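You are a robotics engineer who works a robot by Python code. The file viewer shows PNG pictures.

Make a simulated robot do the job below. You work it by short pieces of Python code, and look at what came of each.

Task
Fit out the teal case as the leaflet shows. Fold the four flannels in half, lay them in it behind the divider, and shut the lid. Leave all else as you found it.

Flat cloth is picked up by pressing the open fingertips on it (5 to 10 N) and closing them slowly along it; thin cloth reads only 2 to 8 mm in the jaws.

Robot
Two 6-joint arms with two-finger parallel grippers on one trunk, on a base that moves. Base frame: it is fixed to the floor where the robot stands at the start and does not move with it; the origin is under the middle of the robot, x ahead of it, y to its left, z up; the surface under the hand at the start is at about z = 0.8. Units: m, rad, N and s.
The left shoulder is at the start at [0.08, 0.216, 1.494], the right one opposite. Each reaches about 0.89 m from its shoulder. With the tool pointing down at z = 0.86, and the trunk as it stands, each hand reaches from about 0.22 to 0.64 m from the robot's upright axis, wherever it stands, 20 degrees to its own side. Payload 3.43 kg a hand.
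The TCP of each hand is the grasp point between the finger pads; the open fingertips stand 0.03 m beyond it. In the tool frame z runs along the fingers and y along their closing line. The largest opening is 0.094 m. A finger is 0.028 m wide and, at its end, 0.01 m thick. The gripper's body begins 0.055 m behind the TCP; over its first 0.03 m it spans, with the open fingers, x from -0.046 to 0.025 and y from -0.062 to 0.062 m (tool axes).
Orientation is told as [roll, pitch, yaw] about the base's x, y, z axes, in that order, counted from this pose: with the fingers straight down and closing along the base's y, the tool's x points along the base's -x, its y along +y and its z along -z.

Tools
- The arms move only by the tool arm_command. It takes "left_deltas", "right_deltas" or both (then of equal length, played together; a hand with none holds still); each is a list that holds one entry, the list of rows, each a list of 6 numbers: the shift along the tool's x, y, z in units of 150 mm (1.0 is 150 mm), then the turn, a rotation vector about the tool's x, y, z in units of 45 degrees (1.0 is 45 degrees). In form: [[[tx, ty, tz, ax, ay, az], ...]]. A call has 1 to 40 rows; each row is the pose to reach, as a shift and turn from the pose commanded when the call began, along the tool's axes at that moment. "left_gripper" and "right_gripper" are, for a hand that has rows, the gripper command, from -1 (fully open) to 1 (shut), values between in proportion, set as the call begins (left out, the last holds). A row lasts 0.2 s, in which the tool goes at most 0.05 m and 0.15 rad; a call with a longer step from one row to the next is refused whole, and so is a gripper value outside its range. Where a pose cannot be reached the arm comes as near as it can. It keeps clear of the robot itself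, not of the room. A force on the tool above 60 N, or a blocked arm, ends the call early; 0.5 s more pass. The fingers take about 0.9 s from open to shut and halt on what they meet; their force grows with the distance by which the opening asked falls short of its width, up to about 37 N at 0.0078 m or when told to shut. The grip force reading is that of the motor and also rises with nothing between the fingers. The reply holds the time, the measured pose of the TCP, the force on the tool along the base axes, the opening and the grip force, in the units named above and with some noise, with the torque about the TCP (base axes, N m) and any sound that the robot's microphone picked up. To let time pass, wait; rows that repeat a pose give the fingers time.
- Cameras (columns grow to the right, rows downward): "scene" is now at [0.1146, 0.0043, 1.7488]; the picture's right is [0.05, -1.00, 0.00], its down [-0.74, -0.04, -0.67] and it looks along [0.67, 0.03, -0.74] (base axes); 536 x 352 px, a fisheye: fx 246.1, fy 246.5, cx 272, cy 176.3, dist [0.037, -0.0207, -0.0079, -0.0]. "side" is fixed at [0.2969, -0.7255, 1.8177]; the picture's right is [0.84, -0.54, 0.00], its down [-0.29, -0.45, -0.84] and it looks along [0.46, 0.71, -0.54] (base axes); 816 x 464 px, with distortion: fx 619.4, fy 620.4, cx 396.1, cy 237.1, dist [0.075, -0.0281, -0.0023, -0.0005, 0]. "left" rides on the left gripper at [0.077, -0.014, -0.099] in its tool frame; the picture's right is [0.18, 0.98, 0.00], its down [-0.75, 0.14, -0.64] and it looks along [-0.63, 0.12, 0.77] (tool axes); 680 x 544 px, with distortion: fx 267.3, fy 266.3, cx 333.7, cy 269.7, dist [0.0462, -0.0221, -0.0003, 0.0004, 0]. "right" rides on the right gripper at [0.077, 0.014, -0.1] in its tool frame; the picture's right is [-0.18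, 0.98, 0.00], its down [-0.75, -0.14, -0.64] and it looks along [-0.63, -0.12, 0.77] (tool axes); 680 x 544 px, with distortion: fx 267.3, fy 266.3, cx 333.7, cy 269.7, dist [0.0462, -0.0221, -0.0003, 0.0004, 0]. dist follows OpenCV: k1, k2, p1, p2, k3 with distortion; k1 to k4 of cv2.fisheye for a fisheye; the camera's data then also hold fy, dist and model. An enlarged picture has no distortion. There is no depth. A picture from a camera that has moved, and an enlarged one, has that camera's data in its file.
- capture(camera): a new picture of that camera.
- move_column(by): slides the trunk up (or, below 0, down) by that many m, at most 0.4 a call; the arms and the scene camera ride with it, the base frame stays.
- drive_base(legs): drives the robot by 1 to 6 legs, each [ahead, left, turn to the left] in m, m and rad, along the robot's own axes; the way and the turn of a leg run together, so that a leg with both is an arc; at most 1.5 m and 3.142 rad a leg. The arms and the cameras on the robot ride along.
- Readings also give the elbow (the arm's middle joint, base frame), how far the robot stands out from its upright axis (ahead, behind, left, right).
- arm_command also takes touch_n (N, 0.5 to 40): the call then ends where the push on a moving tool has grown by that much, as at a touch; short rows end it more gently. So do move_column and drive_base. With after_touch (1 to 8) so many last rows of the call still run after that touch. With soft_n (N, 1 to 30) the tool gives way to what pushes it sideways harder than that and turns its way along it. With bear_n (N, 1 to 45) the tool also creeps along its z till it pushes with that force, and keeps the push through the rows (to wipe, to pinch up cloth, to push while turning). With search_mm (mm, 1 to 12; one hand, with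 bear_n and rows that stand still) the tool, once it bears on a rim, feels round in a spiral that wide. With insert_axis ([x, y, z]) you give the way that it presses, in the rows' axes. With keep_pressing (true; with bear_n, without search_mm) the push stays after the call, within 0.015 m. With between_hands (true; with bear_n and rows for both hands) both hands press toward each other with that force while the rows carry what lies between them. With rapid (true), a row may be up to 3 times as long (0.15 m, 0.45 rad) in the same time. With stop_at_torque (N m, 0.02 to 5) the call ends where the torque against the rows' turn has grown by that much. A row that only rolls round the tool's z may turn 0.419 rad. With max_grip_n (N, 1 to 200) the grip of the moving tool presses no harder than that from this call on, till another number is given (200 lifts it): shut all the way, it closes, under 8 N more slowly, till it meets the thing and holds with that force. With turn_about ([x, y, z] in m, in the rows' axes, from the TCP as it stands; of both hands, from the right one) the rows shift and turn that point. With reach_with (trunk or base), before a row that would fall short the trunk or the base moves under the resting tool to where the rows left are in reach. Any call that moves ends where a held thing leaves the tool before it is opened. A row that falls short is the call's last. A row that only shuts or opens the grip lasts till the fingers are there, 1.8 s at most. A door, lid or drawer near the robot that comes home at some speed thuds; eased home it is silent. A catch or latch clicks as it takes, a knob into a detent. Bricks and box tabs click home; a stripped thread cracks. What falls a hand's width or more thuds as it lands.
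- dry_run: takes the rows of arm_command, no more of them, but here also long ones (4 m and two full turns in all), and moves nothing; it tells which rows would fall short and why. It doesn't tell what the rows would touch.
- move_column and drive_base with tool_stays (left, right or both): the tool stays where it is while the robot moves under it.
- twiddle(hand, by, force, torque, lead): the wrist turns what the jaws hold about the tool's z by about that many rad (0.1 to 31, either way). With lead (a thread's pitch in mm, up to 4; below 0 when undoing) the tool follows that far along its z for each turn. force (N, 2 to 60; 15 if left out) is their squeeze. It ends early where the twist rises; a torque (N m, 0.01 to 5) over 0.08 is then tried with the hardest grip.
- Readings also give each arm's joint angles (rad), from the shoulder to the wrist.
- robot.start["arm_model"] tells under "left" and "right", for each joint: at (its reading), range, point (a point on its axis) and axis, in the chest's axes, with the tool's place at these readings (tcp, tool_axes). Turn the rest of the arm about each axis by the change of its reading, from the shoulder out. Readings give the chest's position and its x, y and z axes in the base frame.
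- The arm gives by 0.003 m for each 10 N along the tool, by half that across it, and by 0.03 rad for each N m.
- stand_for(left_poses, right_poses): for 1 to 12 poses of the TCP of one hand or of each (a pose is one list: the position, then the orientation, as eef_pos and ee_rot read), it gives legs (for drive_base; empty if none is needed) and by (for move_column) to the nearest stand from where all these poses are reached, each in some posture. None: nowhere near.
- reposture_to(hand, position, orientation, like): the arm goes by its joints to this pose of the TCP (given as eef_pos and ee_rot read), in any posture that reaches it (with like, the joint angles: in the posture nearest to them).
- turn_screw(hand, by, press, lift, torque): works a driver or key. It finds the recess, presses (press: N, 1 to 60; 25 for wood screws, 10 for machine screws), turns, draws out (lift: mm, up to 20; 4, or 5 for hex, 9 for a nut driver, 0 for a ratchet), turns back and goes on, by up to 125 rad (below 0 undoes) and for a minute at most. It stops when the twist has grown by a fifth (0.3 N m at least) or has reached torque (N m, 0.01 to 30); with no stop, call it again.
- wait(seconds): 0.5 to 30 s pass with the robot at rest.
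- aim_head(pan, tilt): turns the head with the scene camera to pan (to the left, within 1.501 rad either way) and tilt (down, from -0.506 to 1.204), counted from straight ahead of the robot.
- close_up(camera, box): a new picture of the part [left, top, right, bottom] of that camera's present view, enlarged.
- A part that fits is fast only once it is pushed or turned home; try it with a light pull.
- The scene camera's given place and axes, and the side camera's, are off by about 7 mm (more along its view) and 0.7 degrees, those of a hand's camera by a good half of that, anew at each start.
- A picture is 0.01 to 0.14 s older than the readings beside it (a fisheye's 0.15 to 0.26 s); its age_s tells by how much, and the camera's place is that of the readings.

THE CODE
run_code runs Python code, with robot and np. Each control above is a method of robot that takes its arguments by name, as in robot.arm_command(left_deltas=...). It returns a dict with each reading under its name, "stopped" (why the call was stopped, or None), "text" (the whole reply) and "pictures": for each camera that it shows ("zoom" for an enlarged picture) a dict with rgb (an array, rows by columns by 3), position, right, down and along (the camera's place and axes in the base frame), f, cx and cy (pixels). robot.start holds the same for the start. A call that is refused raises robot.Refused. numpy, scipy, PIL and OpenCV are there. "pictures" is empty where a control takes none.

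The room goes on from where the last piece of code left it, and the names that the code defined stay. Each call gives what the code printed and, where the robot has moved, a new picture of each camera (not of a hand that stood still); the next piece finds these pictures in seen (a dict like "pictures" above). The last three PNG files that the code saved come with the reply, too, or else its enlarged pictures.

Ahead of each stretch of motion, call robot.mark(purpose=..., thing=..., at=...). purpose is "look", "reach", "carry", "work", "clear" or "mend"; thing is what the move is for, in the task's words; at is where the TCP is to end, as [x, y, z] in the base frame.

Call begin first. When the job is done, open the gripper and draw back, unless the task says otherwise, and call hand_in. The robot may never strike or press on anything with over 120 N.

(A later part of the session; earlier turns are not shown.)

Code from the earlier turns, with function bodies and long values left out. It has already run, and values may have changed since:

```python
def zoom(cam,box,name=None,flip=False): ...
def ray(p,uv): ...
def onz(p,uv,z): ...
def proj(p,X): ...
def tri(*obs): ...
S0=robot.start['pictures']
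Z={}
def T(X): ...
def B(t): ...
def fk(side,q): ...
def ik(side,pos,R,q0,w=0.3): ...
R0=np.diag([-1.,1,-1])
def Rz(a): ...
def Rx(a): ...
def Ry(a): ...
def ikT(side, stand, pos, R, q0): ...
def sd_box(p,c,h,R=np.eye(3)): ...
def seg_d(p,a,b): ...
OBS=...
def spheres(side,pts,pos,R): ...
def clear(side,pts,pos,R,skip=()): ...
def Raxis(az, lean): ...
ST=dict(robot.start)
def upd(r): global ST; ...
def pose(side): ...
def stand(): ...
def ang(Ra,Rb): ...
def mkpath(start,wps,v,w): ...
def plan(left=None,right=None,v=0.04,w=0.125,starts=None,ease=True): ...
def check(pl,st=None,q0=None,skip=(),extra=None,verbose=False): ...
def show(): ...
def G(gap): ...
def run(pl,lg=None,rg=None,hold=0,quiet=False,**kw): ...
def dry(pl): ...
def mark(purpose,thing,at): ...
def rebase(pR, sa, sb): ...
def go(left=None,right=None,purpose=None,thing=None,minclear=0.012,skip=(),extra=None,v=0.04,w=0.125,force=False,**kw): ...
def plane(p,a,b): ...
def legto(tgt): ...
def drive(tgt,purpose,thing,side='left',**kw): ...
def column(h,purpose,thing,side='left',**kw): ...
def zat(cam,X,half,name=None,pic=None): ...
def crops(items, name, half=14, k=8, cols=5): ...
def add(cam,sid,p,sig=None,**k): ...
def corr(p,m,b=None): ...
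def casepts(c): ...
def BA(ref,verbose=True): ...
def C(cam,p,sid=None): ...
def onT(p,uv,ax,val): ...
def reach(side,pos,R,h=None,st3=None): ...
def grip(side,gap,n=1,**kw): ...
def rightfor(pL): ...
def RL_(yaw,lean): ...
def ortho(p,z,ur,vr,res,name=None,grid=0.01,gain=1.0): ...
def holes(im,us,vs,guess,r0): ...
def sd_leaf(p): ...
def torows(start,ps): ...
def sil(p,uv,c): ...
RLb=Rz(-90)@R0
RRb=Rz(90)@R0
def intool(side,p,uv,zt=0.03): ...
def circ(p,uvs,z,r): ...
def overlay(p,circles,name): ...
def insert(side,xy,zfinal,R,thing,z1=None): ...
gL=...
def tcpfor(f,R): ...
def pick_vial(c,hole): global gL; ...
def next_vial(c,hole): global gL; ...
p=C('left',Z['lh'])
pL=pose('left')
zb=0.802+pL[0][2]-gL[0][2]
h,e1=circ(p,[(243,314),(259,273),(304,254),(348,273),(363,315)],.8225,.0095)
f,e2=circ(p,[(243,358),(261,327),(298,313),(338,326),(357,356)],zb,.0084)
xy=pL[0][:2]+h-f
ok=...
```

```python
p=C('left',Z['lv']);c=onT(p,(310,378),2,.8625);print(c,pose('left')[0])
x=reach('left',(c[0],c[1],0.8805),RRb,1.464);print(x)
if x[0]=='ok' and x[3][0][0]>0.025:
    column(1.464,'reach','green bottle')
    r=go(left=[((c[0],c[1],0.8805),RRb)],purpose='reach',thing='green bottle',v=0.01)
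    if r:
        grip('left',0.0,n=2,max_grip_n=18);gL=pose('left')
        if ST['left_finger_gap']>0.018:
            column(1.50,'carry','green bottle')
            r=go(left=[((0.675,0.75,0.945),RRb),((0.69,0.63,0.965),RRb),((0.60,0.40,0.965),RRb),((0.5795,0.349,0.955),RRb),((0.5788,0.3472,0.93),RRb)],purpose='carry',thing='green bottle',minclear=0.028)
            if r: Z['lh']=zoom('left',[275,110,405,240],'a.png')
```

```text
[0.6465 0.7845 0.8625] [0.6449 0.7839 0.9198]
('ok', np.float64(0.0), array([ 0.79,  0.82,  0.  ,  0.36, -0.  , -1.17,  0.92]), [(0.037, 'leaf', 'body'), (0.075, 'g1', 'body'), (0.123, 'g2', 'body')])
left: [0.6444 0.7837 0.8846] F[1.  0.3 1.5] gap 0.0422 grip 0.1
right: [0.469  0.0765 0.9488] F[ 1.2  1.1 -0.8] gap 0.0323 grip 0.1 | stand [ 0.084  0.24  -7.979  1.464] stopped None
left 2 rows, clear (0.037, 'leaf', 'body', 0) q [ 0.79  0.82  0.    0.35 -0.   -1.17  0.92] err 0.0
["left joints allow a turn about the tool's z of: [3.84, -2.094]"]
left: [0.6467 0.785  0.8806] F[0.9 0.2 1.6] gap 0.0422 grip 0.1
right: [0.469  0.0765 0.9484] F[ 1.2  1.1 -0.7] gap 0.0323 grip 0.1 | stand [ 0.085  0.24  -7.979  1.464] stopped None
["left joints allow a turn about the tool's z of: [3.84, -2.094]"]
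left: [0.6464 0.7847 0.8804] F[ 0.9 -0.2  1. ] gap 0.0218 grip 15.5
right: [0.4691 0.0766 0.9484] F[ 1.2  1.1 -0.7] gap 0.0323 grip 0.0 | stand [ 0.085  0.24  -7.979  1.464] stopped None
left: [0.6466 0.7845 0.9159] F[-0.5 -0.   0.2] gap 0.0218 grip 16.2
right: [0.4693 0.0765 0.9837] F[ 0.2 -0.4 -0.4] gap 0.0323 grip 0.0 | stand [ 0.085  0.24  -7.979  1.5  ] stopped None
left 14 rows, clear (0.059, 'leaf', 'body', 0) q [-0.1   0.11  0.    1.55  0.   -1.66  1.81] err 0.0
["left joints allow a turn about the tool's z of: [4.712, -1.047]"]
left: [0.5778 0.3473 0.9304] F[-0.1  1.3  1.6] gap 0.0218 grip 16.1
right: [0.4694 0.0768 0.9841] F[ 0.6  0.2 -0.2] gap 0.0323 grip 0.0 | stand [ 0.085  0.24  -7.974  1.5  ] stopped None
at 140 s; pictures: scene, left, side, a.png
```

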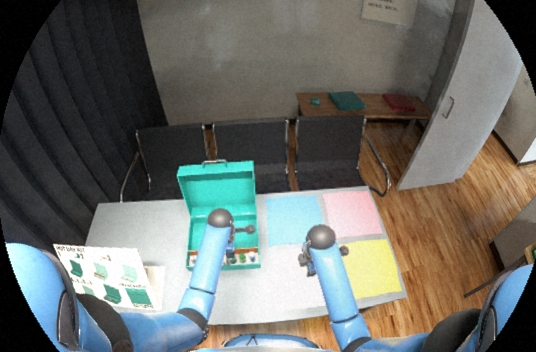

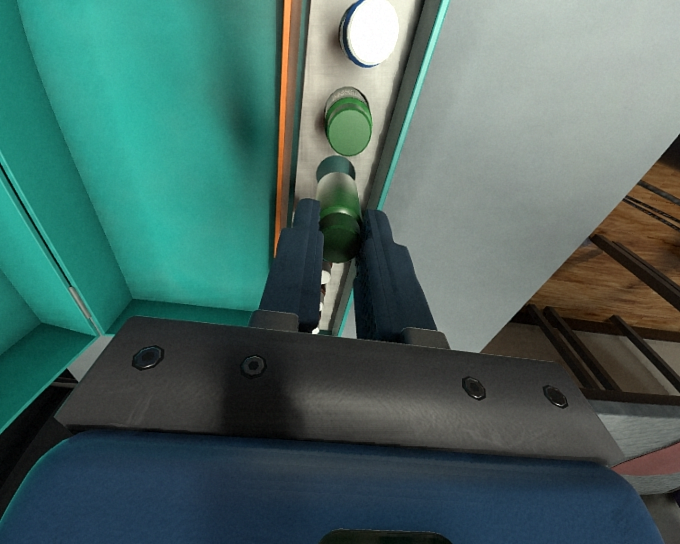

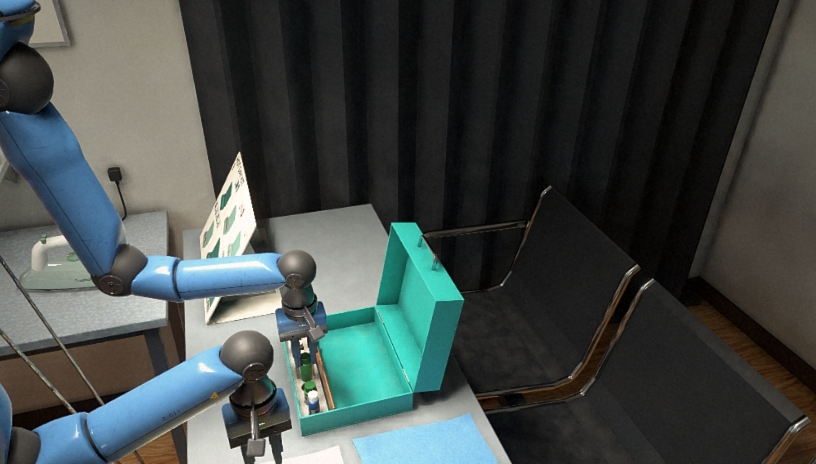

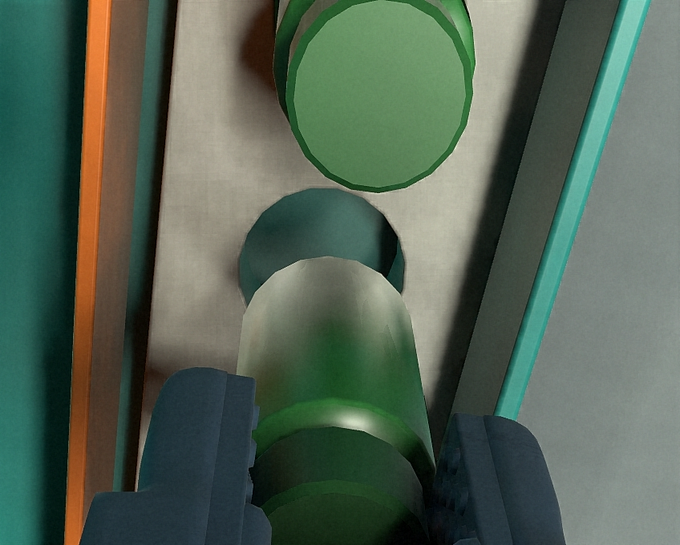

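```python
p=C('left',Z['lh']);pL=pose('left');zb=0.8005+pL[0][2]-gL[0][2]
h,e1=circ(p,[(238,270),(258,216),(322,187),(384,214),(406,272)],.8225,.0145);f,e2=circ(p,[(247,310),(277,271),(328,256),(380,273),(408,310)],zb,.0134)
print(h,e1,f,e2,pL[0]);xy=pL[0][:2]+h-f;print(xy)
if np.linalg.norm(h-f)<0.003:
    ok=insert('left',xy,gL[0][2]+0.006,RRb,'green bottle')
    if ok:
        mark('clear','green bottle',pose('left')[0]);grip('left',0.034,n=1)
Z['sc_fl']=zoom('scene',[255,180,410,320],'b.png')
ortho(C('scene',Z['sc_base'],0),0.806,(0.30,0.96),(-0.38,0.28),0.0008,'a.png',grid=0.05);
```

```text
[0.577  0.3473] 0.0003 [0.5763 0.3476] 0.0001 [0.5778 0.3473 0.9304]
[0.5785 0.347 ]
left 7 rows, clear (0.085, 'case', 'body', 6) q [-0.11  0.12  0.    1.38  0.   -1.51  1.82] err 0.0
["left joints allow a turn about the tool's z of: [4.712, -1.047]"]
left: [0.5791 0.3469 0.886 ] F[-1.5  0.9  4.2] gap 0.0218 grip 16.0
right: [0.4686 0.0763 0.9844] F[ 0.7  0.1 -0.2] gap 0.0323 grip 0.0 | stand [ 0.084  0.24  -7.979  1.5  ] stopped None
dz -0.0004
["left joints allow a turn about the tool's z of: [4.712, -1.047]"]
left: [0.5795 0.3468 0.8846] F[-0.9  0.8  1.5] gap 0.0336 grip 0.1
right: [0.4692 0.0764 0.9841] F[ 0.8  0.  -0.2] gap 0.0323 grip 0.1 | stand [ 0.085  0.24  -7.979  1.5  ] stopped None
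at 143 s; pictures: scene, left, side, b.png, a.png
```

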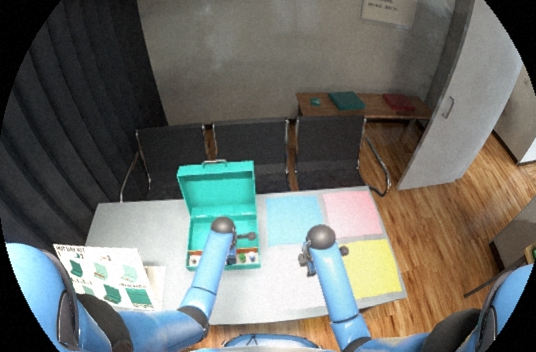

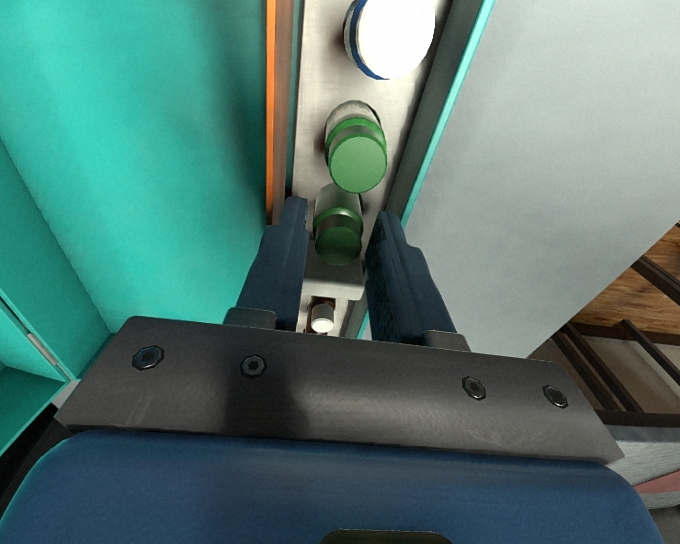

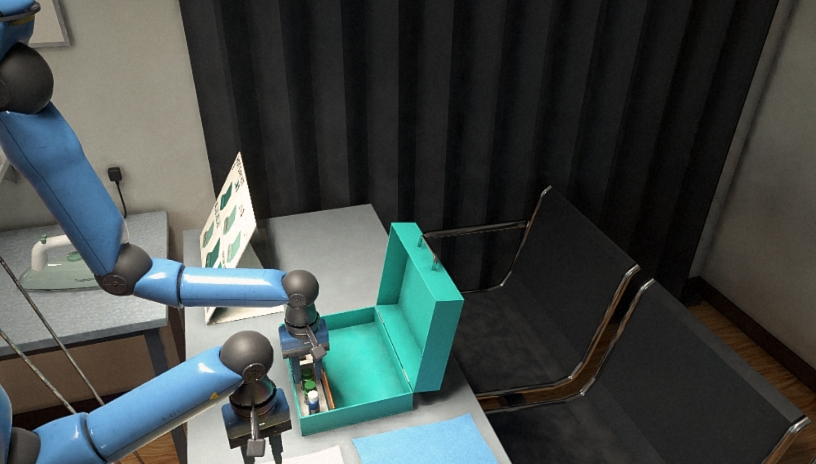

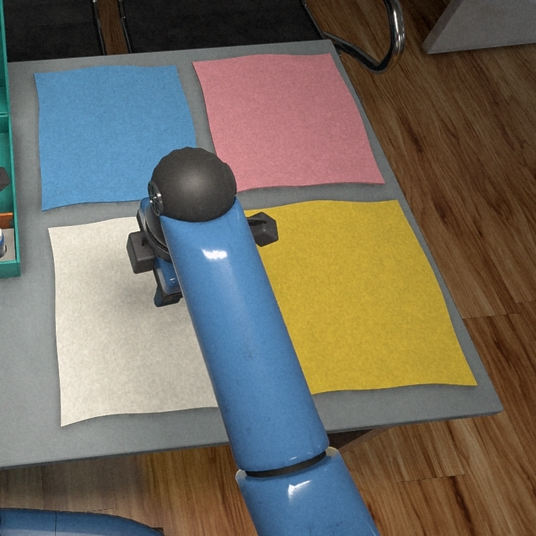

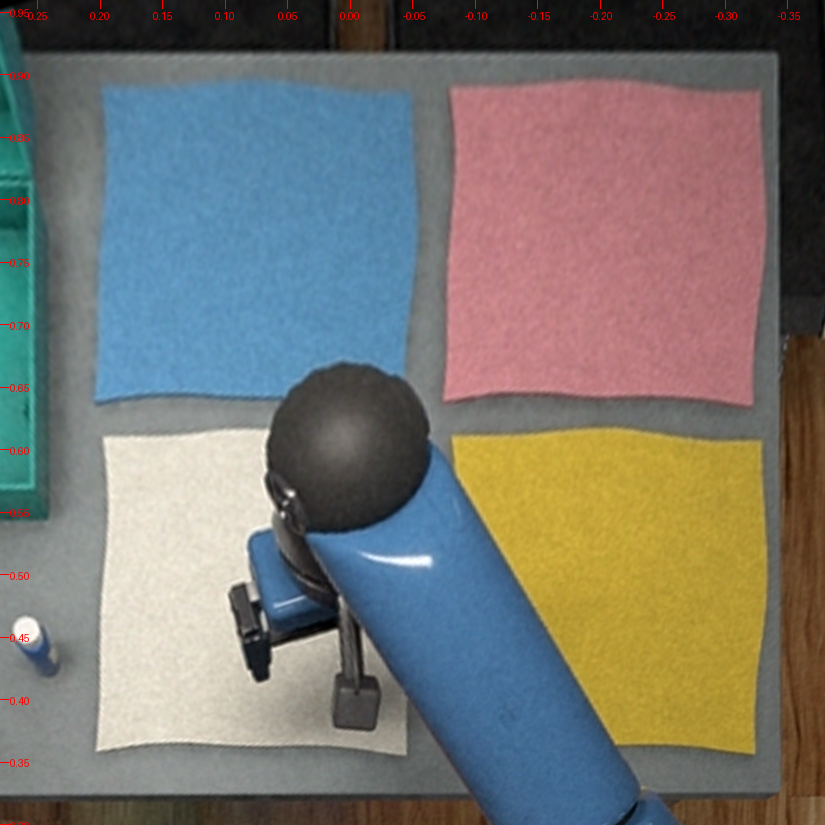

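```python
for k in ('g1','g2','v4'): OBS.pop(k,None)
OBS['bottles']=lambda p:np.minimum(sd_box(p,np.array([.579,.39,.84]),np.array([.02,.135,.029])),sd_box(p,np.array([.579,.271,.85]),np.array([.012,.012,.03])))
def RF(side,lean=0): return Raxis(0,lean)@(RLb if side=='left' else RRb)
def tip2tcp(t,R): return np.array(t,float)-0.03*R[:,2]
SD=(0.16,0.16,0)
def kreach(side,tip,lean,h,st3):
    R=RF(side,lean);q0=[0,.3,0,1.5,0,-1.6,-1.5];q,e,pts=ikT(side,tuple(st3)+(h,),tip2tcp(tip,R),R,q0)
    return round(e,3),q[[0,1,3,5]].round(2).tolist(),clear(side,pts,tip2tcp(tip,R),R)[0]
for h in (1.44,1.40,1.36):
    print(h)
    for n,u,vc,z,lean in [('white',.487,.075,.803,0),('white up',.53,.09,.96,12),('blue',.768,.075,.803,0),('blue up',.74,.09,.96,12),('case in',.76,.389,.965,15),('case end',.66,.389,.82,15)]:
        print('  ',n,kreach('left',(u,vc+.075,z),lean,h,SD),kreach('right',(u,vc-.075,z),lean,h,SD))
print('leg',onT(C('scene',Z['sc_fl']),(380,430),2,.75),[onT(C('right',S0['right'],0),(567,35),2,0),onT(C('right',Z['r_base'],0),(135,280),2,0)])
```

```text
1.44
   white (np.float64(0.0), [-0.74, -0.05, 1.62, -1.57], (0.074, 'case', 'body')) (np.float64(0.0), [-0.22, -0.28, 1.83, -1.55], (0.086, 'table', 'body'))
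   white up (np.float64(0.0), [-0.72, -0.04, 2.09, -1.89], (0.185, 'bottles', 'body')) (np.float64(0.0), [-0.29, -0.24, 2.28, -1.84], (0.228, 'table', 'body'))
   blue (np.float64(0.015), [-0.4, 0.85, 0.22, -1.05], (0.013, 'lid', 'cam')) (np.float64(0.0), [-0.11, 0.61, 0.68, -1.28], (0.086, 'table', 'body'))
   blue up (np.float64(0.0), [-0.44, 0.43, 1.46, -1.7], (0.061, 'lid', 'body')) (np.float64(0.0), [-0.16, 0.32, 1.63, -1.74], (0.184, 'lid', 'body'))
   case in (np.float64(0.0), [0.19, 0.35, 1.59, -1.68], (0.019, 'lid', 'body')) (np.float64(0.0), [-0.68, 0.73, 0.94, -1.47], (0.019, 'lid', 'body'))
   case end (np.float64(0.0), [0.24, 0.04, 1.54, -1.33], (0.017, 'bottles', 'body')) (np.float64(0.0), [-0.8, 0.51, 0.87, -1.2], (0.009, 'bottles', 'body'))
1.4
   white (np.float64(0.0), [-0.74, -0.06, 1.75, -1.69], (0.074, 'case', 'body')) (np.float64(0.0), [-0.22, -0.28, 1.96, -1.67], (0.086, 'table', 'body'))
   white up (np.float64(0.003), [-0.72, -0.0, 2.18, -2.0], (0.185, 'bottles', 'body')) (np.float64(0.0), [-0.29, -0.18, 2.37, -1.98], (0.206, 'table', 'upper'))
   blue (np.float64(0.0), [-0.4, 0.79, 0.46, -1.25], (0.013, 'lid', 'cam')) (np.float64(0.0), [-0.11, 0.54, 0.92, -1.46], (0.086, 'table', 'body'))
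   blue up (np.float64(0.0), [-0.44, 0.46, 1.54, -1.81], (0.061, 'lid', 'body')) (np.float64(0.0), [-0.16, 0.35, 1.71, -1.86], (0.184, 'lid', 'body'))
   case in (np.float64(0.0), [0.19, 0.38, 1.67, -1.8], (0.019, 'lid', 'body')) (np.float64(0.0), [-0.68, 0.74, 1.05, -1.59], (0.019, 'lid', 'body'))
   case end (np.float64(0.0), [0.24, 0.04, 1.67, -1.46], (0.017, 'bottles', 'body')) (np.float64(0.0), [-0.8, 0.48, 1.06, -1.35], (0.009, 'bottles', 'body'))
1.36
   white (np.float64(0.0), [-0.74, -0.05, 1.87, -1.82], (0.074, 'case', 'body')) (np.float64(0.0), [-0.22, -0.28, 2.08, -1.8], (0.086, 'table', 'body'))
   white up (np.float64(0.031), [-0.71, -0.0, 2.24, -2.0], (0.147, 'table', 'upper')) (np.float64(0.024), [-0.28, -0.18, 2.45, -2.0], (0.171, 'table', 'upper'))
   blue (np.float64(0.0), [-0.4, 0.7, 0.77, -1.47], (0.013, 'lid', 'cam')) (np.float64(0.0), [-0.11, 0.52, 1.08, -1.6], (0.086, 'table', 'body'))
   blue up (np.float64(0.0), [-0.44, 0.5, 1.61, -1.91], (0.061, 'lid', 'body')) (np.float64(0.0), [-0.16, 0.4, 1.78, -1.97], (0.178, 'table', 'upper'))
   case in (np.float64(0.0), [0.19, 0.43, 1.74, -1.9], (0.019, 'lid', 'body')) (np.float64(0.0), [-0.68, 0.76, 1.14, -1.69], (0.019, 'lid', 'body'))
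   case end (np.float64(0.0), [0.24, 0.05, 1.79, -1.58], (0.017, 'bottles', 'body')) (np.float64(0.0), [-0.8, 0.47, 1.2, -1.48], (0.009, 'bottles', 'body'))
leg [ 0.33   -0.2064  0.75  ] [array([0.2356, 0.7143, 0.    ]), array([ 0.3638, -0.2866,  0.    ])]
at 143 s; pictures: none, as the robot has not moved
```

```python
st=stand();s2=SD+(st[3],)
FW=(0.4865,0.075)
hl=rebase(((FW[0],FW[1]+.075,0.965),RLb),s2,st);hr=rebase(((FW[0],FW[1]-.075,0.965),RRb),s2,st);print(hl[0],hr[0])
pL=pose('left')
r=go(left=[(pL[0]+[0,0,.04],Rz(-3)@pL[1]),((0.52,0.30,0.975),Rz(10)@R0),((0.44,0.22,0.97),Rz(-60)@R0),hl],right=[hr],purpose='reach',thing='white flannel',lg=0.05,rg=0.05,w=0.13)
if r:
    drive(SD,'reach','white flannel');column(1.405,'reach','white flannel')
```

```text
[0.4068 0.1847 0.965 ] [0.386  0.0361 0.965 ]
left 27 rows, clear (0.094, 'bottles', 'body', 0) q [-0.74 -0.06  0.    1.85  0.   -1.79 -0.83] err 0.0
right 27 rows, clear (0.21, 'bottles', 'body', 0) q [-0.22 -0.28  0.    2.06 -0.   -1.77 -1.35] err 0.0
["left joints allow a turn about the tool's z of: [2.094, -3.84]", "right joints allow a turn about the tool's z of: [4.363, -1.571]"]
left: [0.4067 0.1837 0.9646] F[-0.1  0.4  0.8] gap 0.0496 grip 0.1
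right: [0.386  0.0359 0.9651] F[0.4 0.3 0.9] gap 0.0502 grip 0.1 | stand [ 0.084  0.24  -7.979  1.5  ] stopped None
left: [0.4896 0.1487 0.9644] F[-0.5 -0.1  2. ] gap 0.0496 grip 0.1
right: [ 0.4893 -0.0013  0.9644] F[ 1.3  1.1 -0.1] gap 0.0502 grip 0.1 | stand [0.163 0.158 0.044 1.5  ] stopped None
left: [0.488  0.15   0.8704] F[-0.2  0.7  1.9] gap 0.0496 grip 0.0
right: [ 0.4879 -0.0004  0.871 ] F[0.8 0.  0.5] gap 0.0502 grip 0.0 | stand [0.16  0.16  0.05  1.405] stopped None
at 152 s; pictures: scene, right, left, side
```

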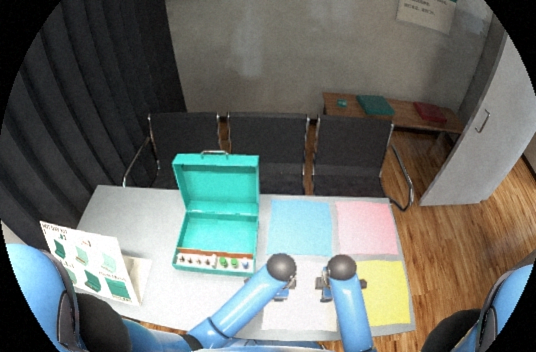

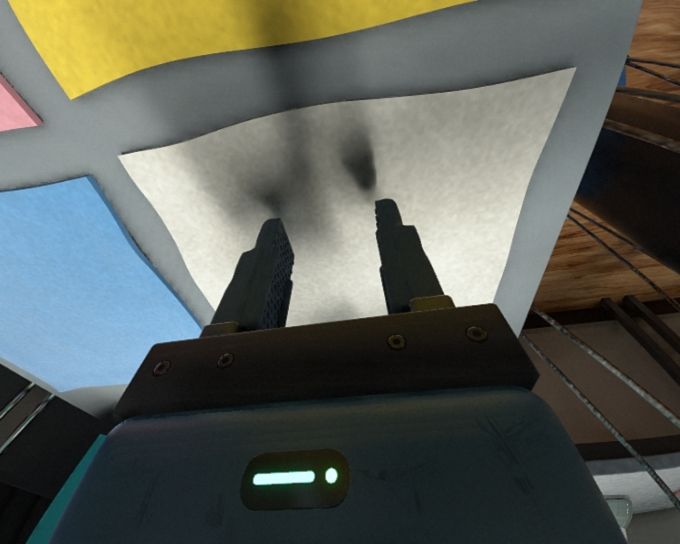

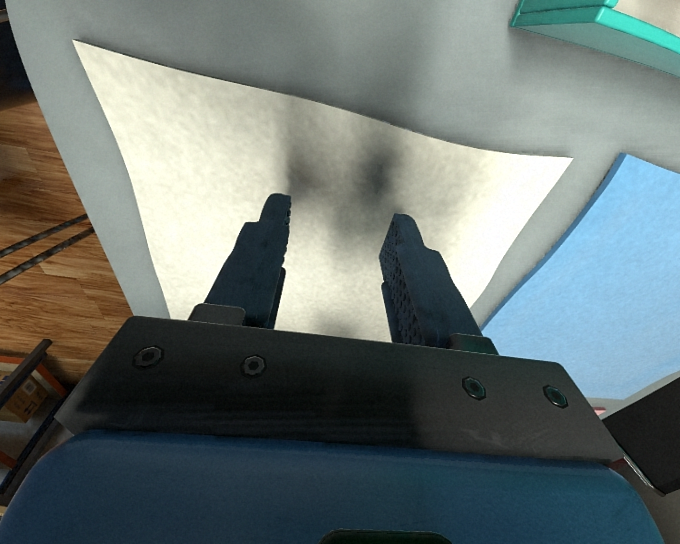

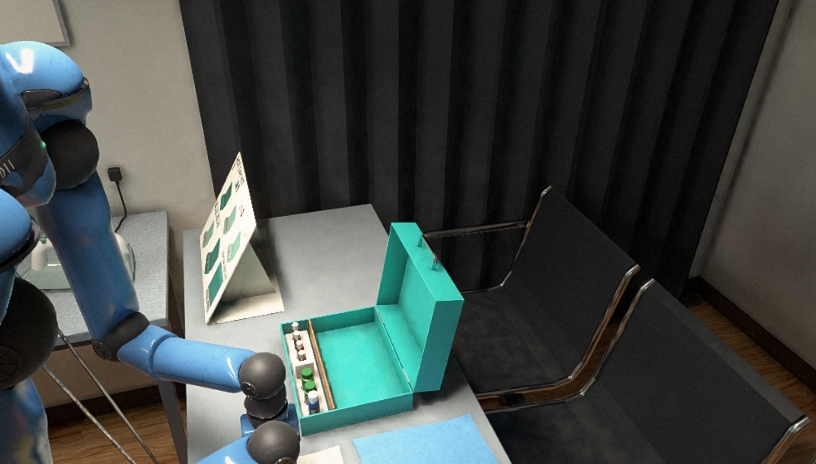

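```python
pl_,pr_=C('left',seen['left']),C('right',seen['right'])
cs=np.array([onT(pl_,(73,40),2,.805),onT(pl_,(573,157),2,.805),onT(pr_,(575,68),2,.805),onT(pr_,(118,155),2,.805)]);print(cs,cs.mean(0))
print('edges',onT(pl_,(150,258),2,.805),onT(pl_,(500,262),2,.805),onT(pr_,(522,210),2,.805),onT(pr_,(190,263),2,.805))
zoom('scene',[165,205,270,285],'a.png');zoom('left',[560,120,680,240],'b.png')
```

```text
[[ 0.3596  0.2008  0.805 ]
 [ 0.6108  0.1958  0.805 ]
 [ 0.3567 -0.0466  0.805 ]
 [ 0.6079 -0.0528  0.805 ]] [0.4837 0.0743 0.805 ]
edges [0.3629 0.0789 0.805 ] [0.6143 0.1209 0.805 ] [0.3629 0.0311 0.805 ] [0.6103 0.0311 0.805 ]
at 152 s; pictures: a.png, b.png
```

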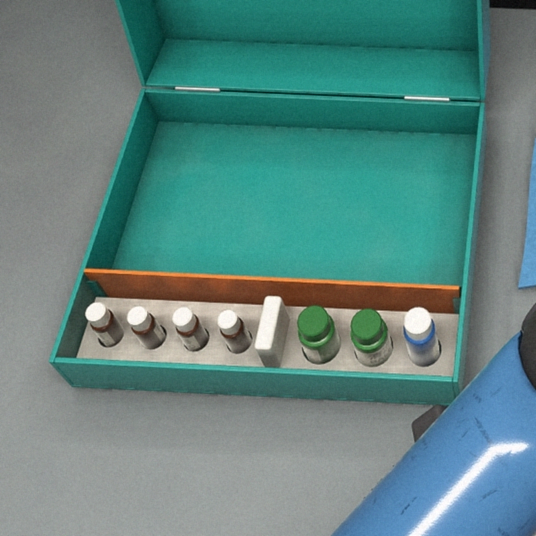

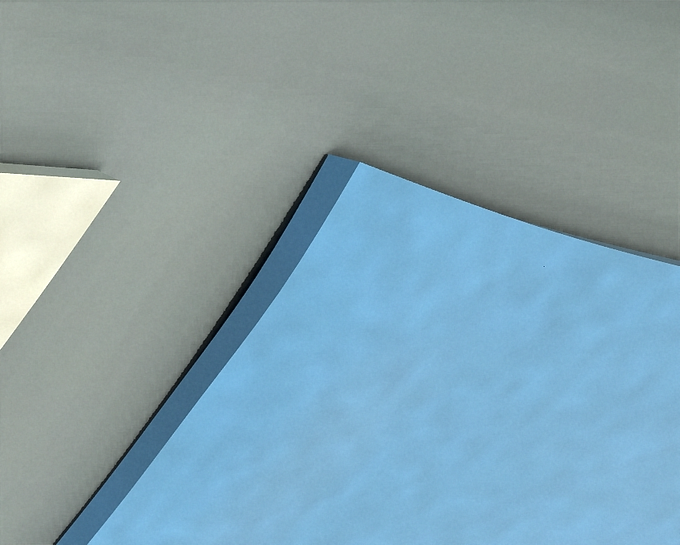

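```python
def both(pl_,pr_,n=1): return {'left':[pl_]*n,'right':[pr_]*n}
r=go(left=[((0.487,0.150,0.8385),RLb)],right=[((0.486,0.0,0.8385),RRb)],purpose='reach',thing='white flannel',v=0.015)
mark('work','white flannel',pose('left')[0])
r=run(both(pose('left'),pose('right'),4),bear_n=7,keep_pressing=True)
print(r['text'])
```

```text
left 4 rows, clear (0.077, 'case', 'body', 3) q [-0.74 -0.06  0.    1.75  0.   -1.69 -0.83] err 0.0
right 4 rows, clear (0.092, 'table', 'body', 3) q [-0.22 -0.29  0.    1.96 -0.   -1.67 -1.35] err 0.0
["left joints allow a turn about the tool's z of: [2.094, -3.84]", "right joints allow a turn about the tool's z of: [4.363, -1.571]"]
left: [0.4868 0.1506 0.838 ] F[0.1 0.1 1.5] gap 0.0496 grip 0.0
right: [0.4855 0.0002 0.8374] F[0.6 0.9 1.2] gap 0.0502 grip 0.2 | stand [0.161 0.16  0.05  1.405] stopped None
["left joints allow a turn about the tool's z of: [2.094, -3.84]", "right joints allow a turn about the tool's z of: [4.363, -1.571]"]
left: [0.487  0.1506 0.8345] F[0.1 1.3 4.1] gap 0.0496 grip 0.0
right: [0.4857 0.0002 0.8341] F[-0.2  0.7  5.9] gap 0.0502 grip 0.0 | stand [0.16  0.16  0.044 1.406] stopped None
time_s: 154.8
left_eef_pos: [0.5096, 0.0105, 0.8345]
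left_ee_rot: [0.002, -0.002, -1.848]
left_force: [0.5, 1.2, 4.1]
left_mean force: [0.39, 0.68, 2.34]
left_still pressing with: 7
left_wrist_torque: [-0.09, -0.04, 0.04]
left_finger_gap: 0.0496
left_gripper_force: 0.0
left_joint angles: [-0.74, -0.065, 0.0, 1.745, 0.0, -1.677, -0.829]
left_elbow: [0.342, 0.283, 1.042]
right_eef_pos: [0.4669, -0.1337, 0.8341]
right_ee_rot: [-0.002, 0.0, 1.292]
right_force: [0.0, 0.7, 5.9]
right_mean force: [0.58, 0.78, 3.1]
right_still pressing with: 7
right_wrist_torque: [-0.1, 0.17, 0.07]
right_finger_gap: 0.0502
right_gripper_force: 0.0
right_joint angles: [-0.223, -0.29, 0.0, 1.95, -0.002, -1.658, -1.346]
right_elbow: [0.148, -0.116, 1.048]
left joints allow a turn about the tool's z of: [2.094, -3.84]
right joints allow a turn about the tool's z of: [4.363, -1.571]
trunk travel left (down, up): [-0.737, 0.103]
robot x, y, heading: [0.2, 0.1092, -0.279]
stands out: [0.38, 0.4, 0.36, 0.36]
chest position: [0.198, 0.1096, 1.4055]
chest axes: [[0.9615, -0.2749, 0.0003], [0.2749, 0.9615, -0.0001], [-0.0003, 0.0002, 1.0]]
head pan, tilt: [0.051, 0.836]
at 155 s; pictures: scene, right, left, side
```

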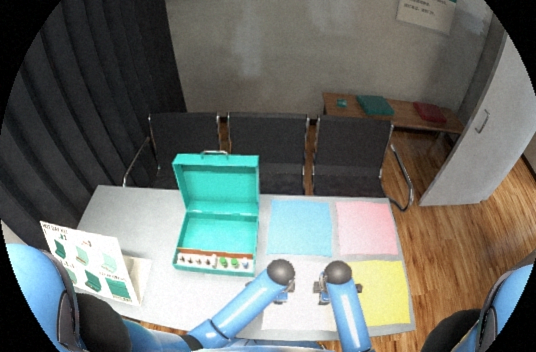

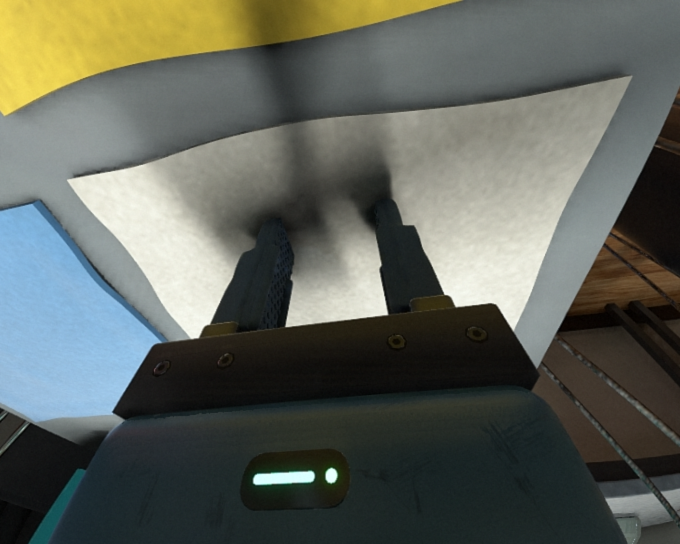

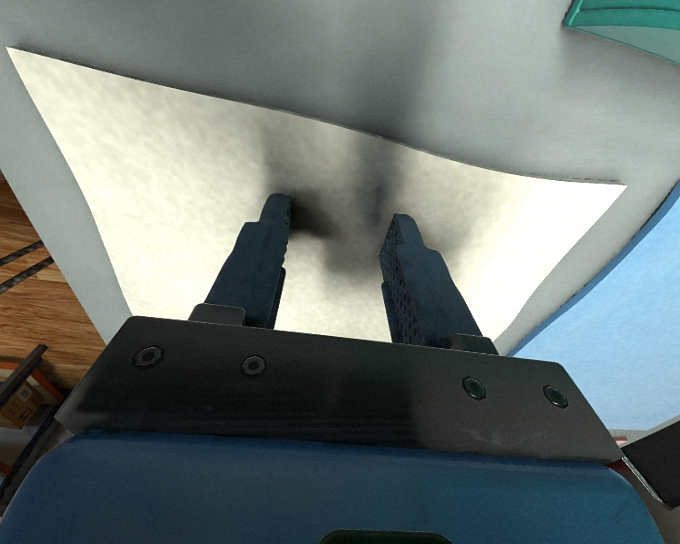

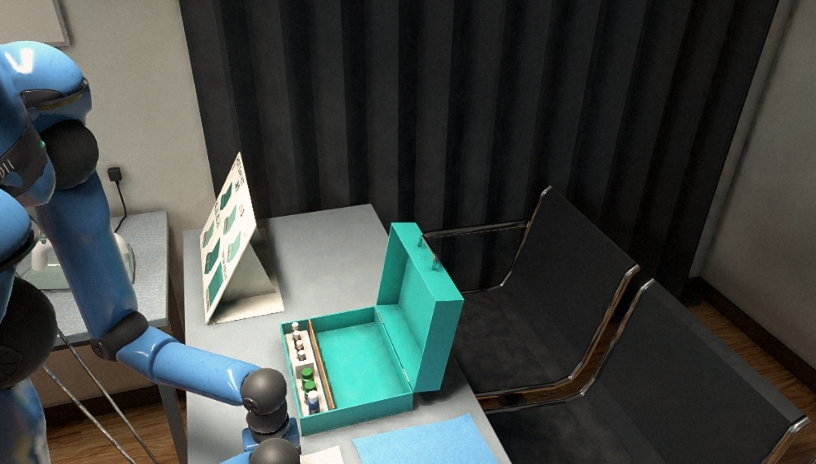

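```python
r=run(both(pose('left'),pose('right'),4),bear_n=7,keep_pressing=True)
r=run(both(pose('left'),pose('right'),8),bear_n=7,lg=0.0,rg=0.0,max_grip_n=25)
zoom('left',[200,90,480,330],'a.png');zoom('right',[190,90,470,330],'b.png')
```

```text
["left joints allow a turn about the tool's z of: [2.094, -3.84]", "right joints allow a turn about the tool's z of: [4.363, -1.571]"]
left: [0.487  0.1506 0.834 ] F[0.6 1.6 6.5] gap 0.0496 grip 0.1
right: [0.4857 0.0002 0.8339] F[-0.4  0.5  7.2] gap 0.0502 grip 0.1 | stand [0.16  0.16  0.05  1.406] stopped None
["left joints allow a turn about the tool's z of: [2.094, -3.84]", "right joints allow a turn about the tool's z of: [4.363, -1.571]"]
left: [0.4871 0.15   0.8339] F[0.6 1.6 6.6] gap 0.0048 grip 23.7
right: [0.4863 0.001  0.8339] F[1.7 1.5 6.9] gap 0.0048 grip 23.3 | stand [0.16  0.16  0.05  1.405] stopped None
at 160 s; pictures: scene, right, left, side, a.png, b.png
```

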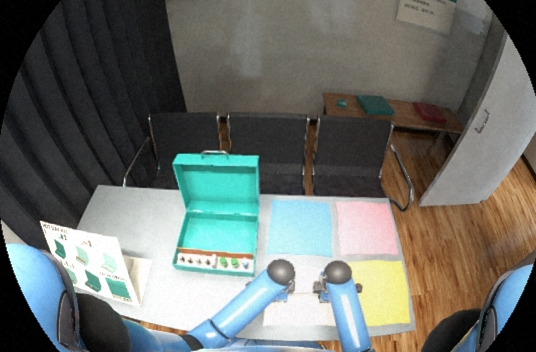

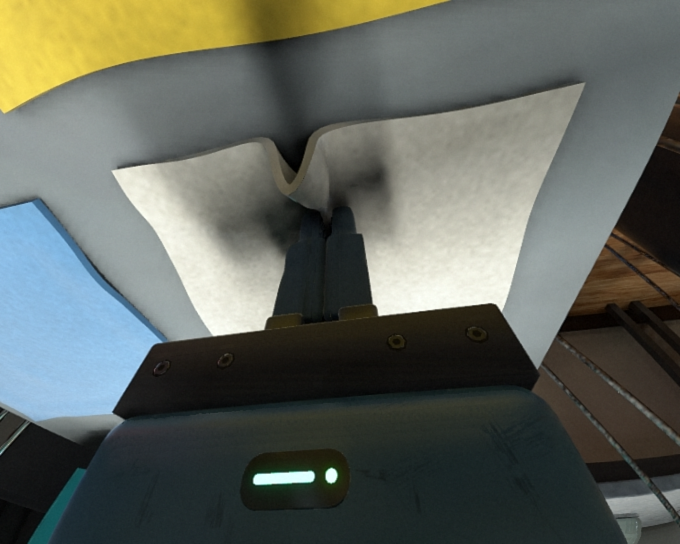

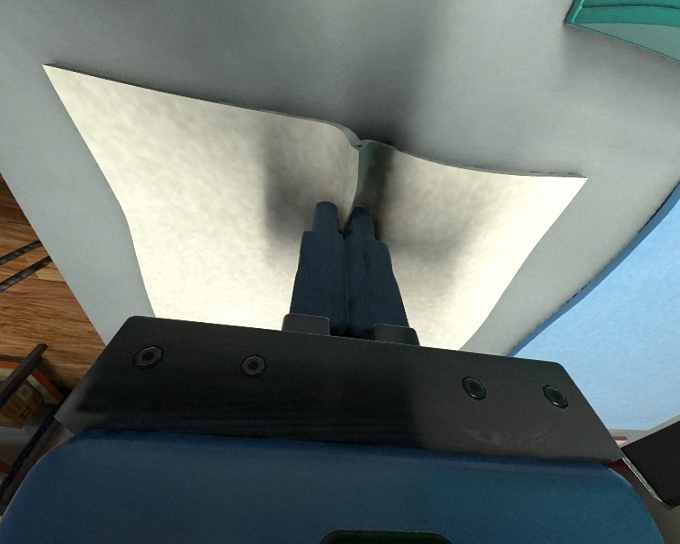

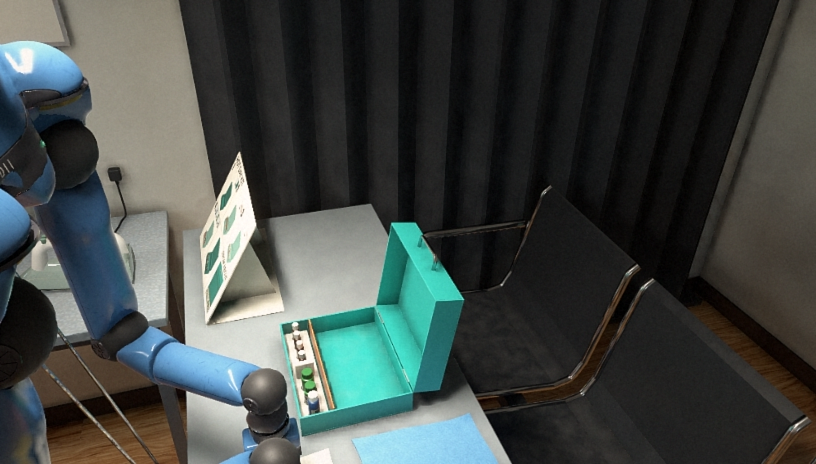

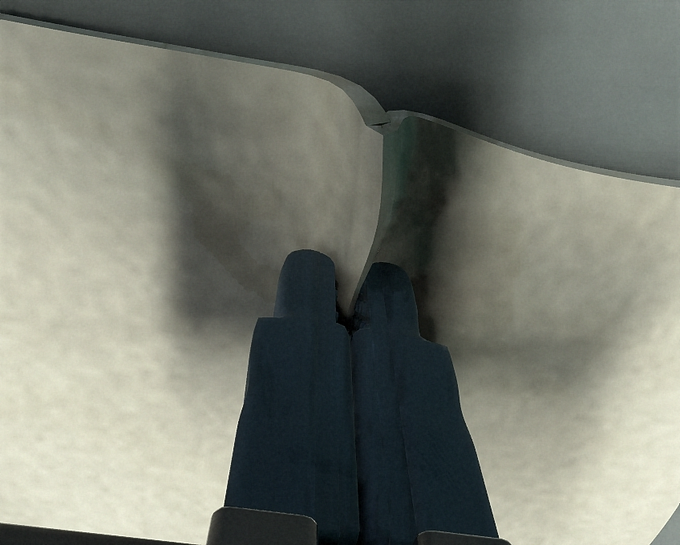

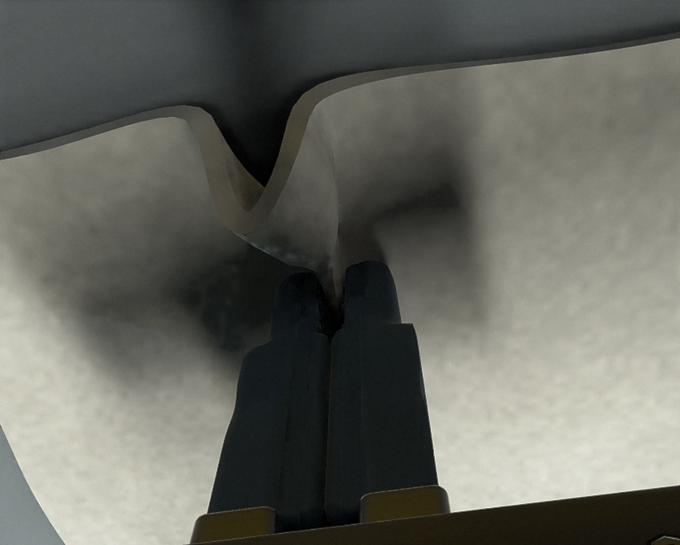

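```python
pl_,pr_=C('left',seen['left']),C('right',seen['right'])
print(np.array([onT(pl_,(43,65),2,.805),onT(pl_,(587,178),2,.805),onT(pr_,(584,83),2,.805),onT(pr_,(111,170),2,.805)]))
HS=0.075
def two(way,yaw=0):
    # way: (u,vc,ztip,lean)
    out={}
    for side,sg in (('left',1),('right',-1)):
        out[side]=[(tip2tcp((u,vc+sg*HS,z),RF(side,ln)),RF(side,ln)) for u,vc,z,ln in way]
    return out
w=two([(0.487,0.075,0.85,0),(0.50,0.075,0.915,6),(0.56,0.078,0.965,14)])
r=go(**w,purpose='work',thing='white flannel',v=0.022)
if r: zoom('scene',[240,220,370,330],'a.png');zoom('side',[230,380,400,464],'b.png')
```

```text
[[ 0.3717  0.1962  0.805 ]
 [ 0.59    0.1947  0.805 ]
 [ 0.3751 -0.0467  0.805 ]
 [ 0.5843 -0.0518  0.805 ]]
left 10 rows, clear (0.081, 'case', 'body', 0) q [-0.7   0.07  0.    2.1  -0.17 -1.97 -0.95] err 0.0
right 10 rows, clear (0.099, 'table', 'body', 0) q [-0.22 -0.13  0.    2.31 -0.06 -1.94 -1.38] err 0.0
["left joints allow a turn about the tool's z of: [1.92, -3.84]", "right joints allow a turn about the tool's z of: [4.363, -1.571]"]
left: [0.5537 0.152  0.9909] F[-0.3 -1.1  0.5] gap 0.0048 grip 23.1
right: [0.5533 0.0027 0.9911] F[-1.7  0.  -0.9] gap 0.0048 grip 22.7 | stand [0.161 0.16  0.044 1.405] stopped None
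at 163 s; pictures: scene, right, left, side, a.png, b.png
```

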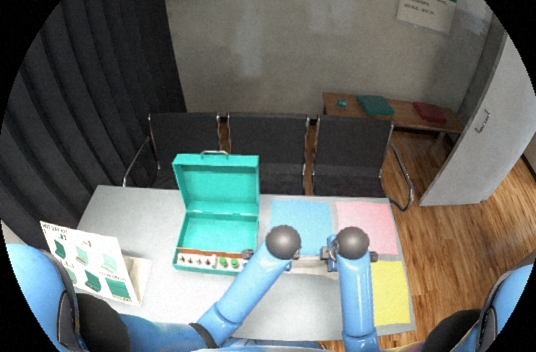

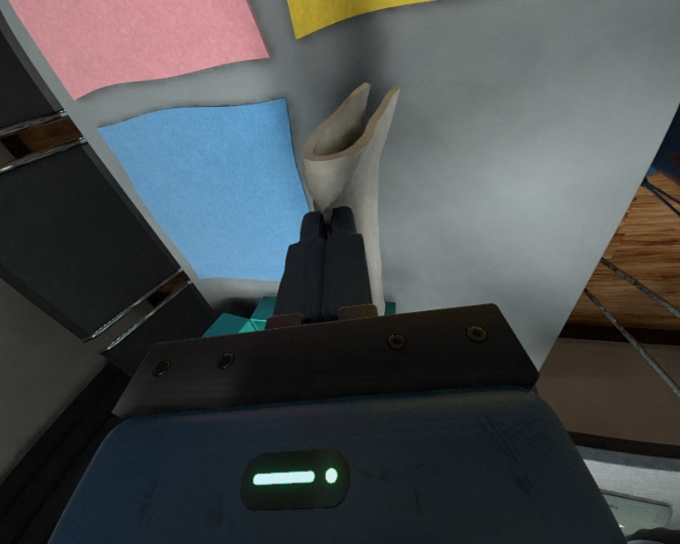

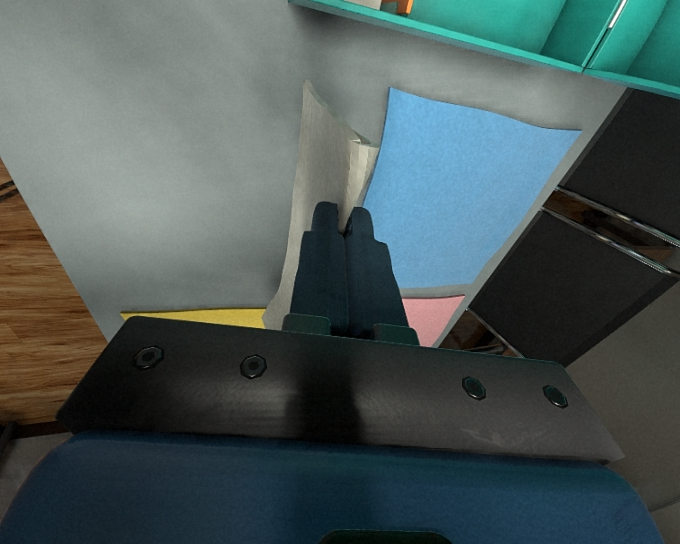

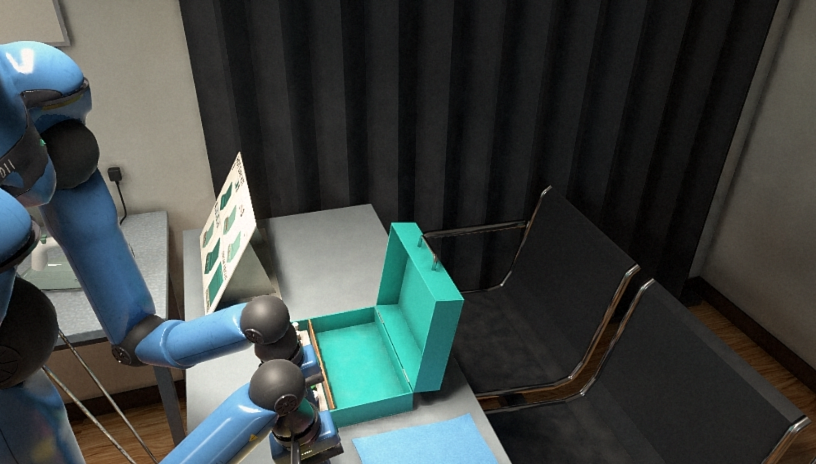

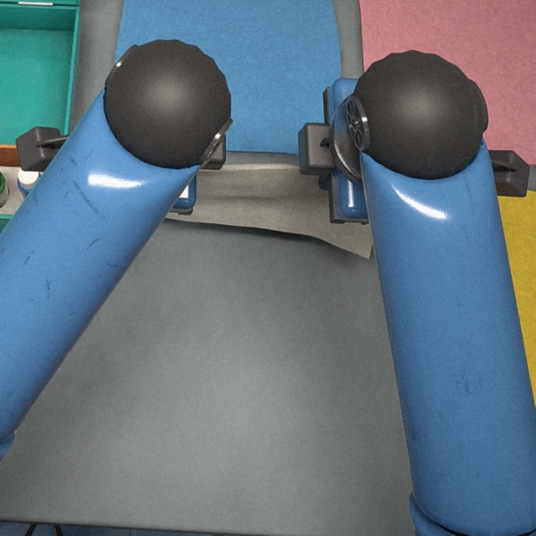

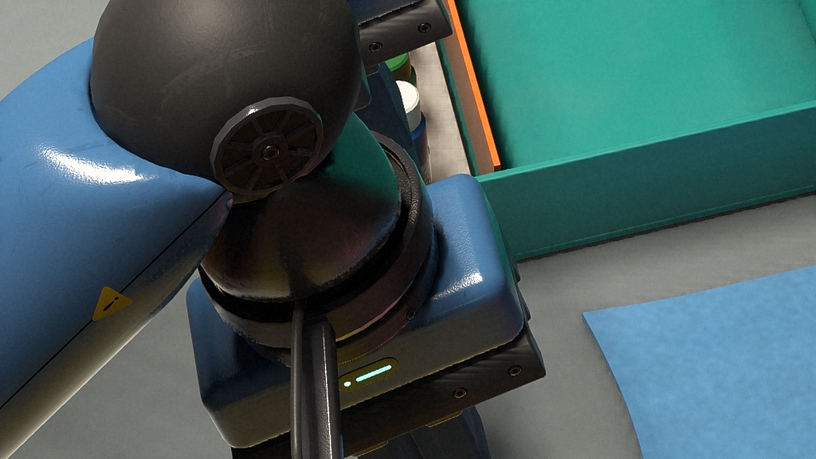

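```python
pz=C('scene',zoom('scene',[240,220,370,330]));pr_=C('right',seen['right'])
X,e=tri((pz,(370,258)),(pr_,(399,87)));cN=T(X);print(cN,e,'far corner',onT(pr_,(368,83),1,cN[1]),'fold end',onT(pr_,(305,158),1,cN[1]))
print('left corner',onT(C('left',seen['left']),(305,80),2,cN[2]))
w=two([(0.66,0.13,0.985,14),(0.725,0.28,0.99,14),(0.75,0.389,0.985,14)])
r=go(**w,purpose='carry',thing='white flannel',v=0.03,minclear=0.01)
```

```text
[ 0.5272 -0.0443  0.856 ] [0.0006, 0.0006] far corner [ 0.5565 -0.0443  0.8085] fold end [ 0.5562 -0.0443  0.9825]
left corner [0.5536 0.2008 0.856 ]
left 15 rows, clear (0.03, 'lid', 'body', 14) q [ 0.19  0.38  0.    1.73  0.05 -1.87 -1.74] err 0.0
right 15 rows, clear (0.03, 'lid', 'body', 14) q [-0.68  0.73  0.    1.13 -0.15 -1.66 -0.91] err 0.0
["left joints allow a turn about the tool's z of: [1.222, -4.712]", "right joints allow a turn about the tool's z of: [3.84, -2.094]"]
left: [0.7432 0.4635 1.0149] F[-0.1 -2.6  0.3] gap 0.0048 grip 22.7
right: [0.7429 0.3136 1.0147] F[-0.   0.7  0.2] gap 0.0048 grip 22.5 | stand [0.161 0.16  0.044 1.405] stopped None
at 170 s; pictures: scene, right, left, side, 337_zoom.png
```

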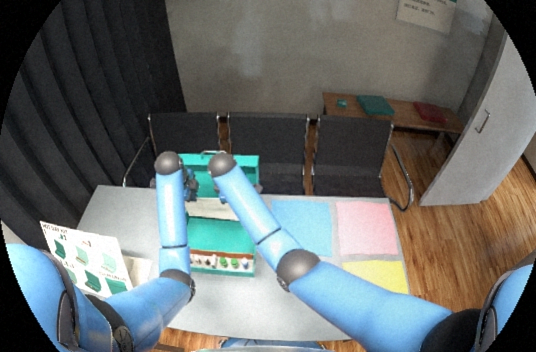

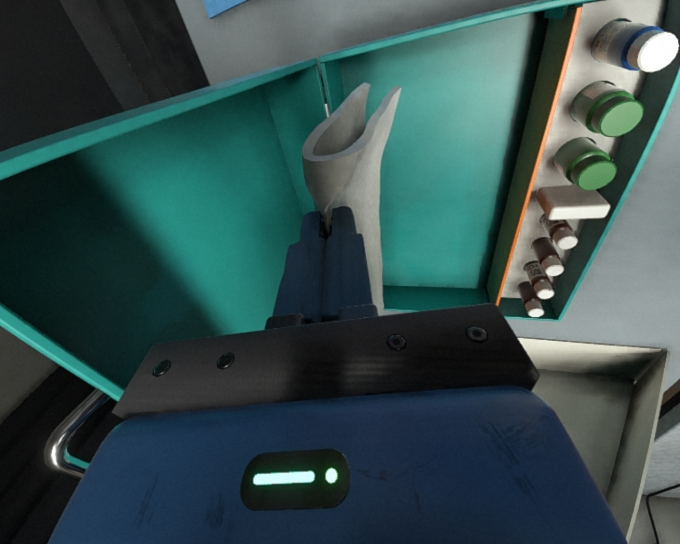

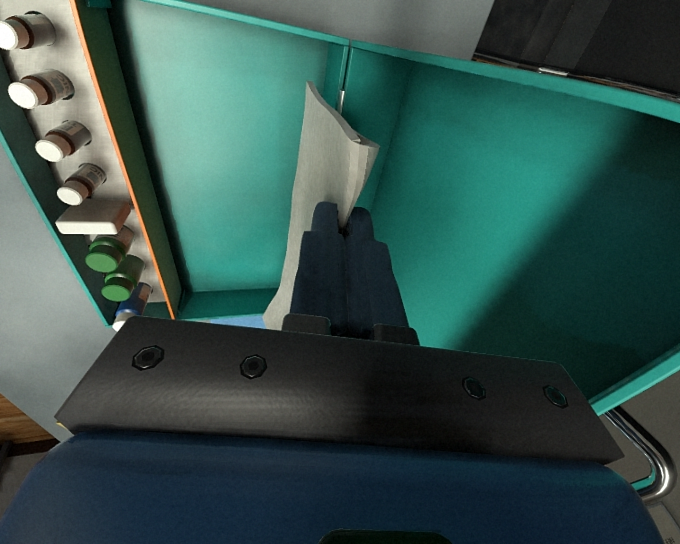

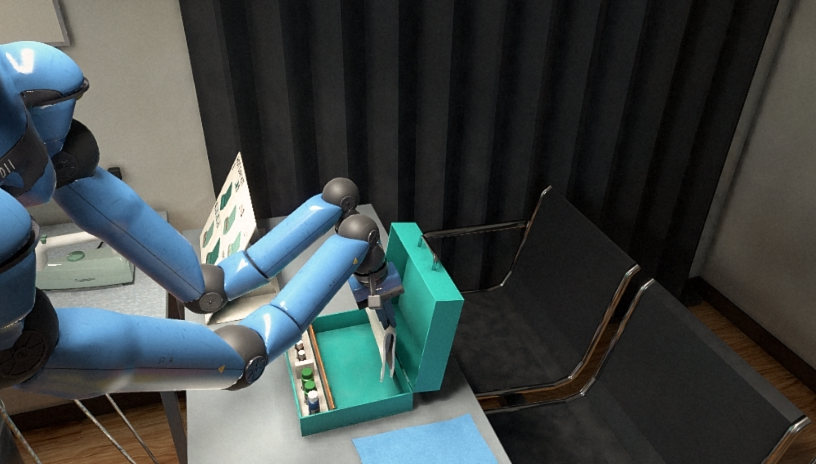

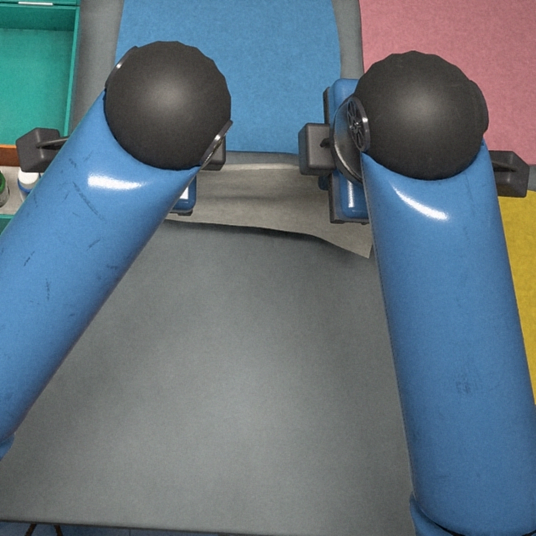

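```python
Z['t']=zoom('side',[350,310,430,400],'a.png');Z['t2']=zoom('right',[280,60,430,240],'b.png')
```

```text
at 174 s; pictures: a.png, b.png
```

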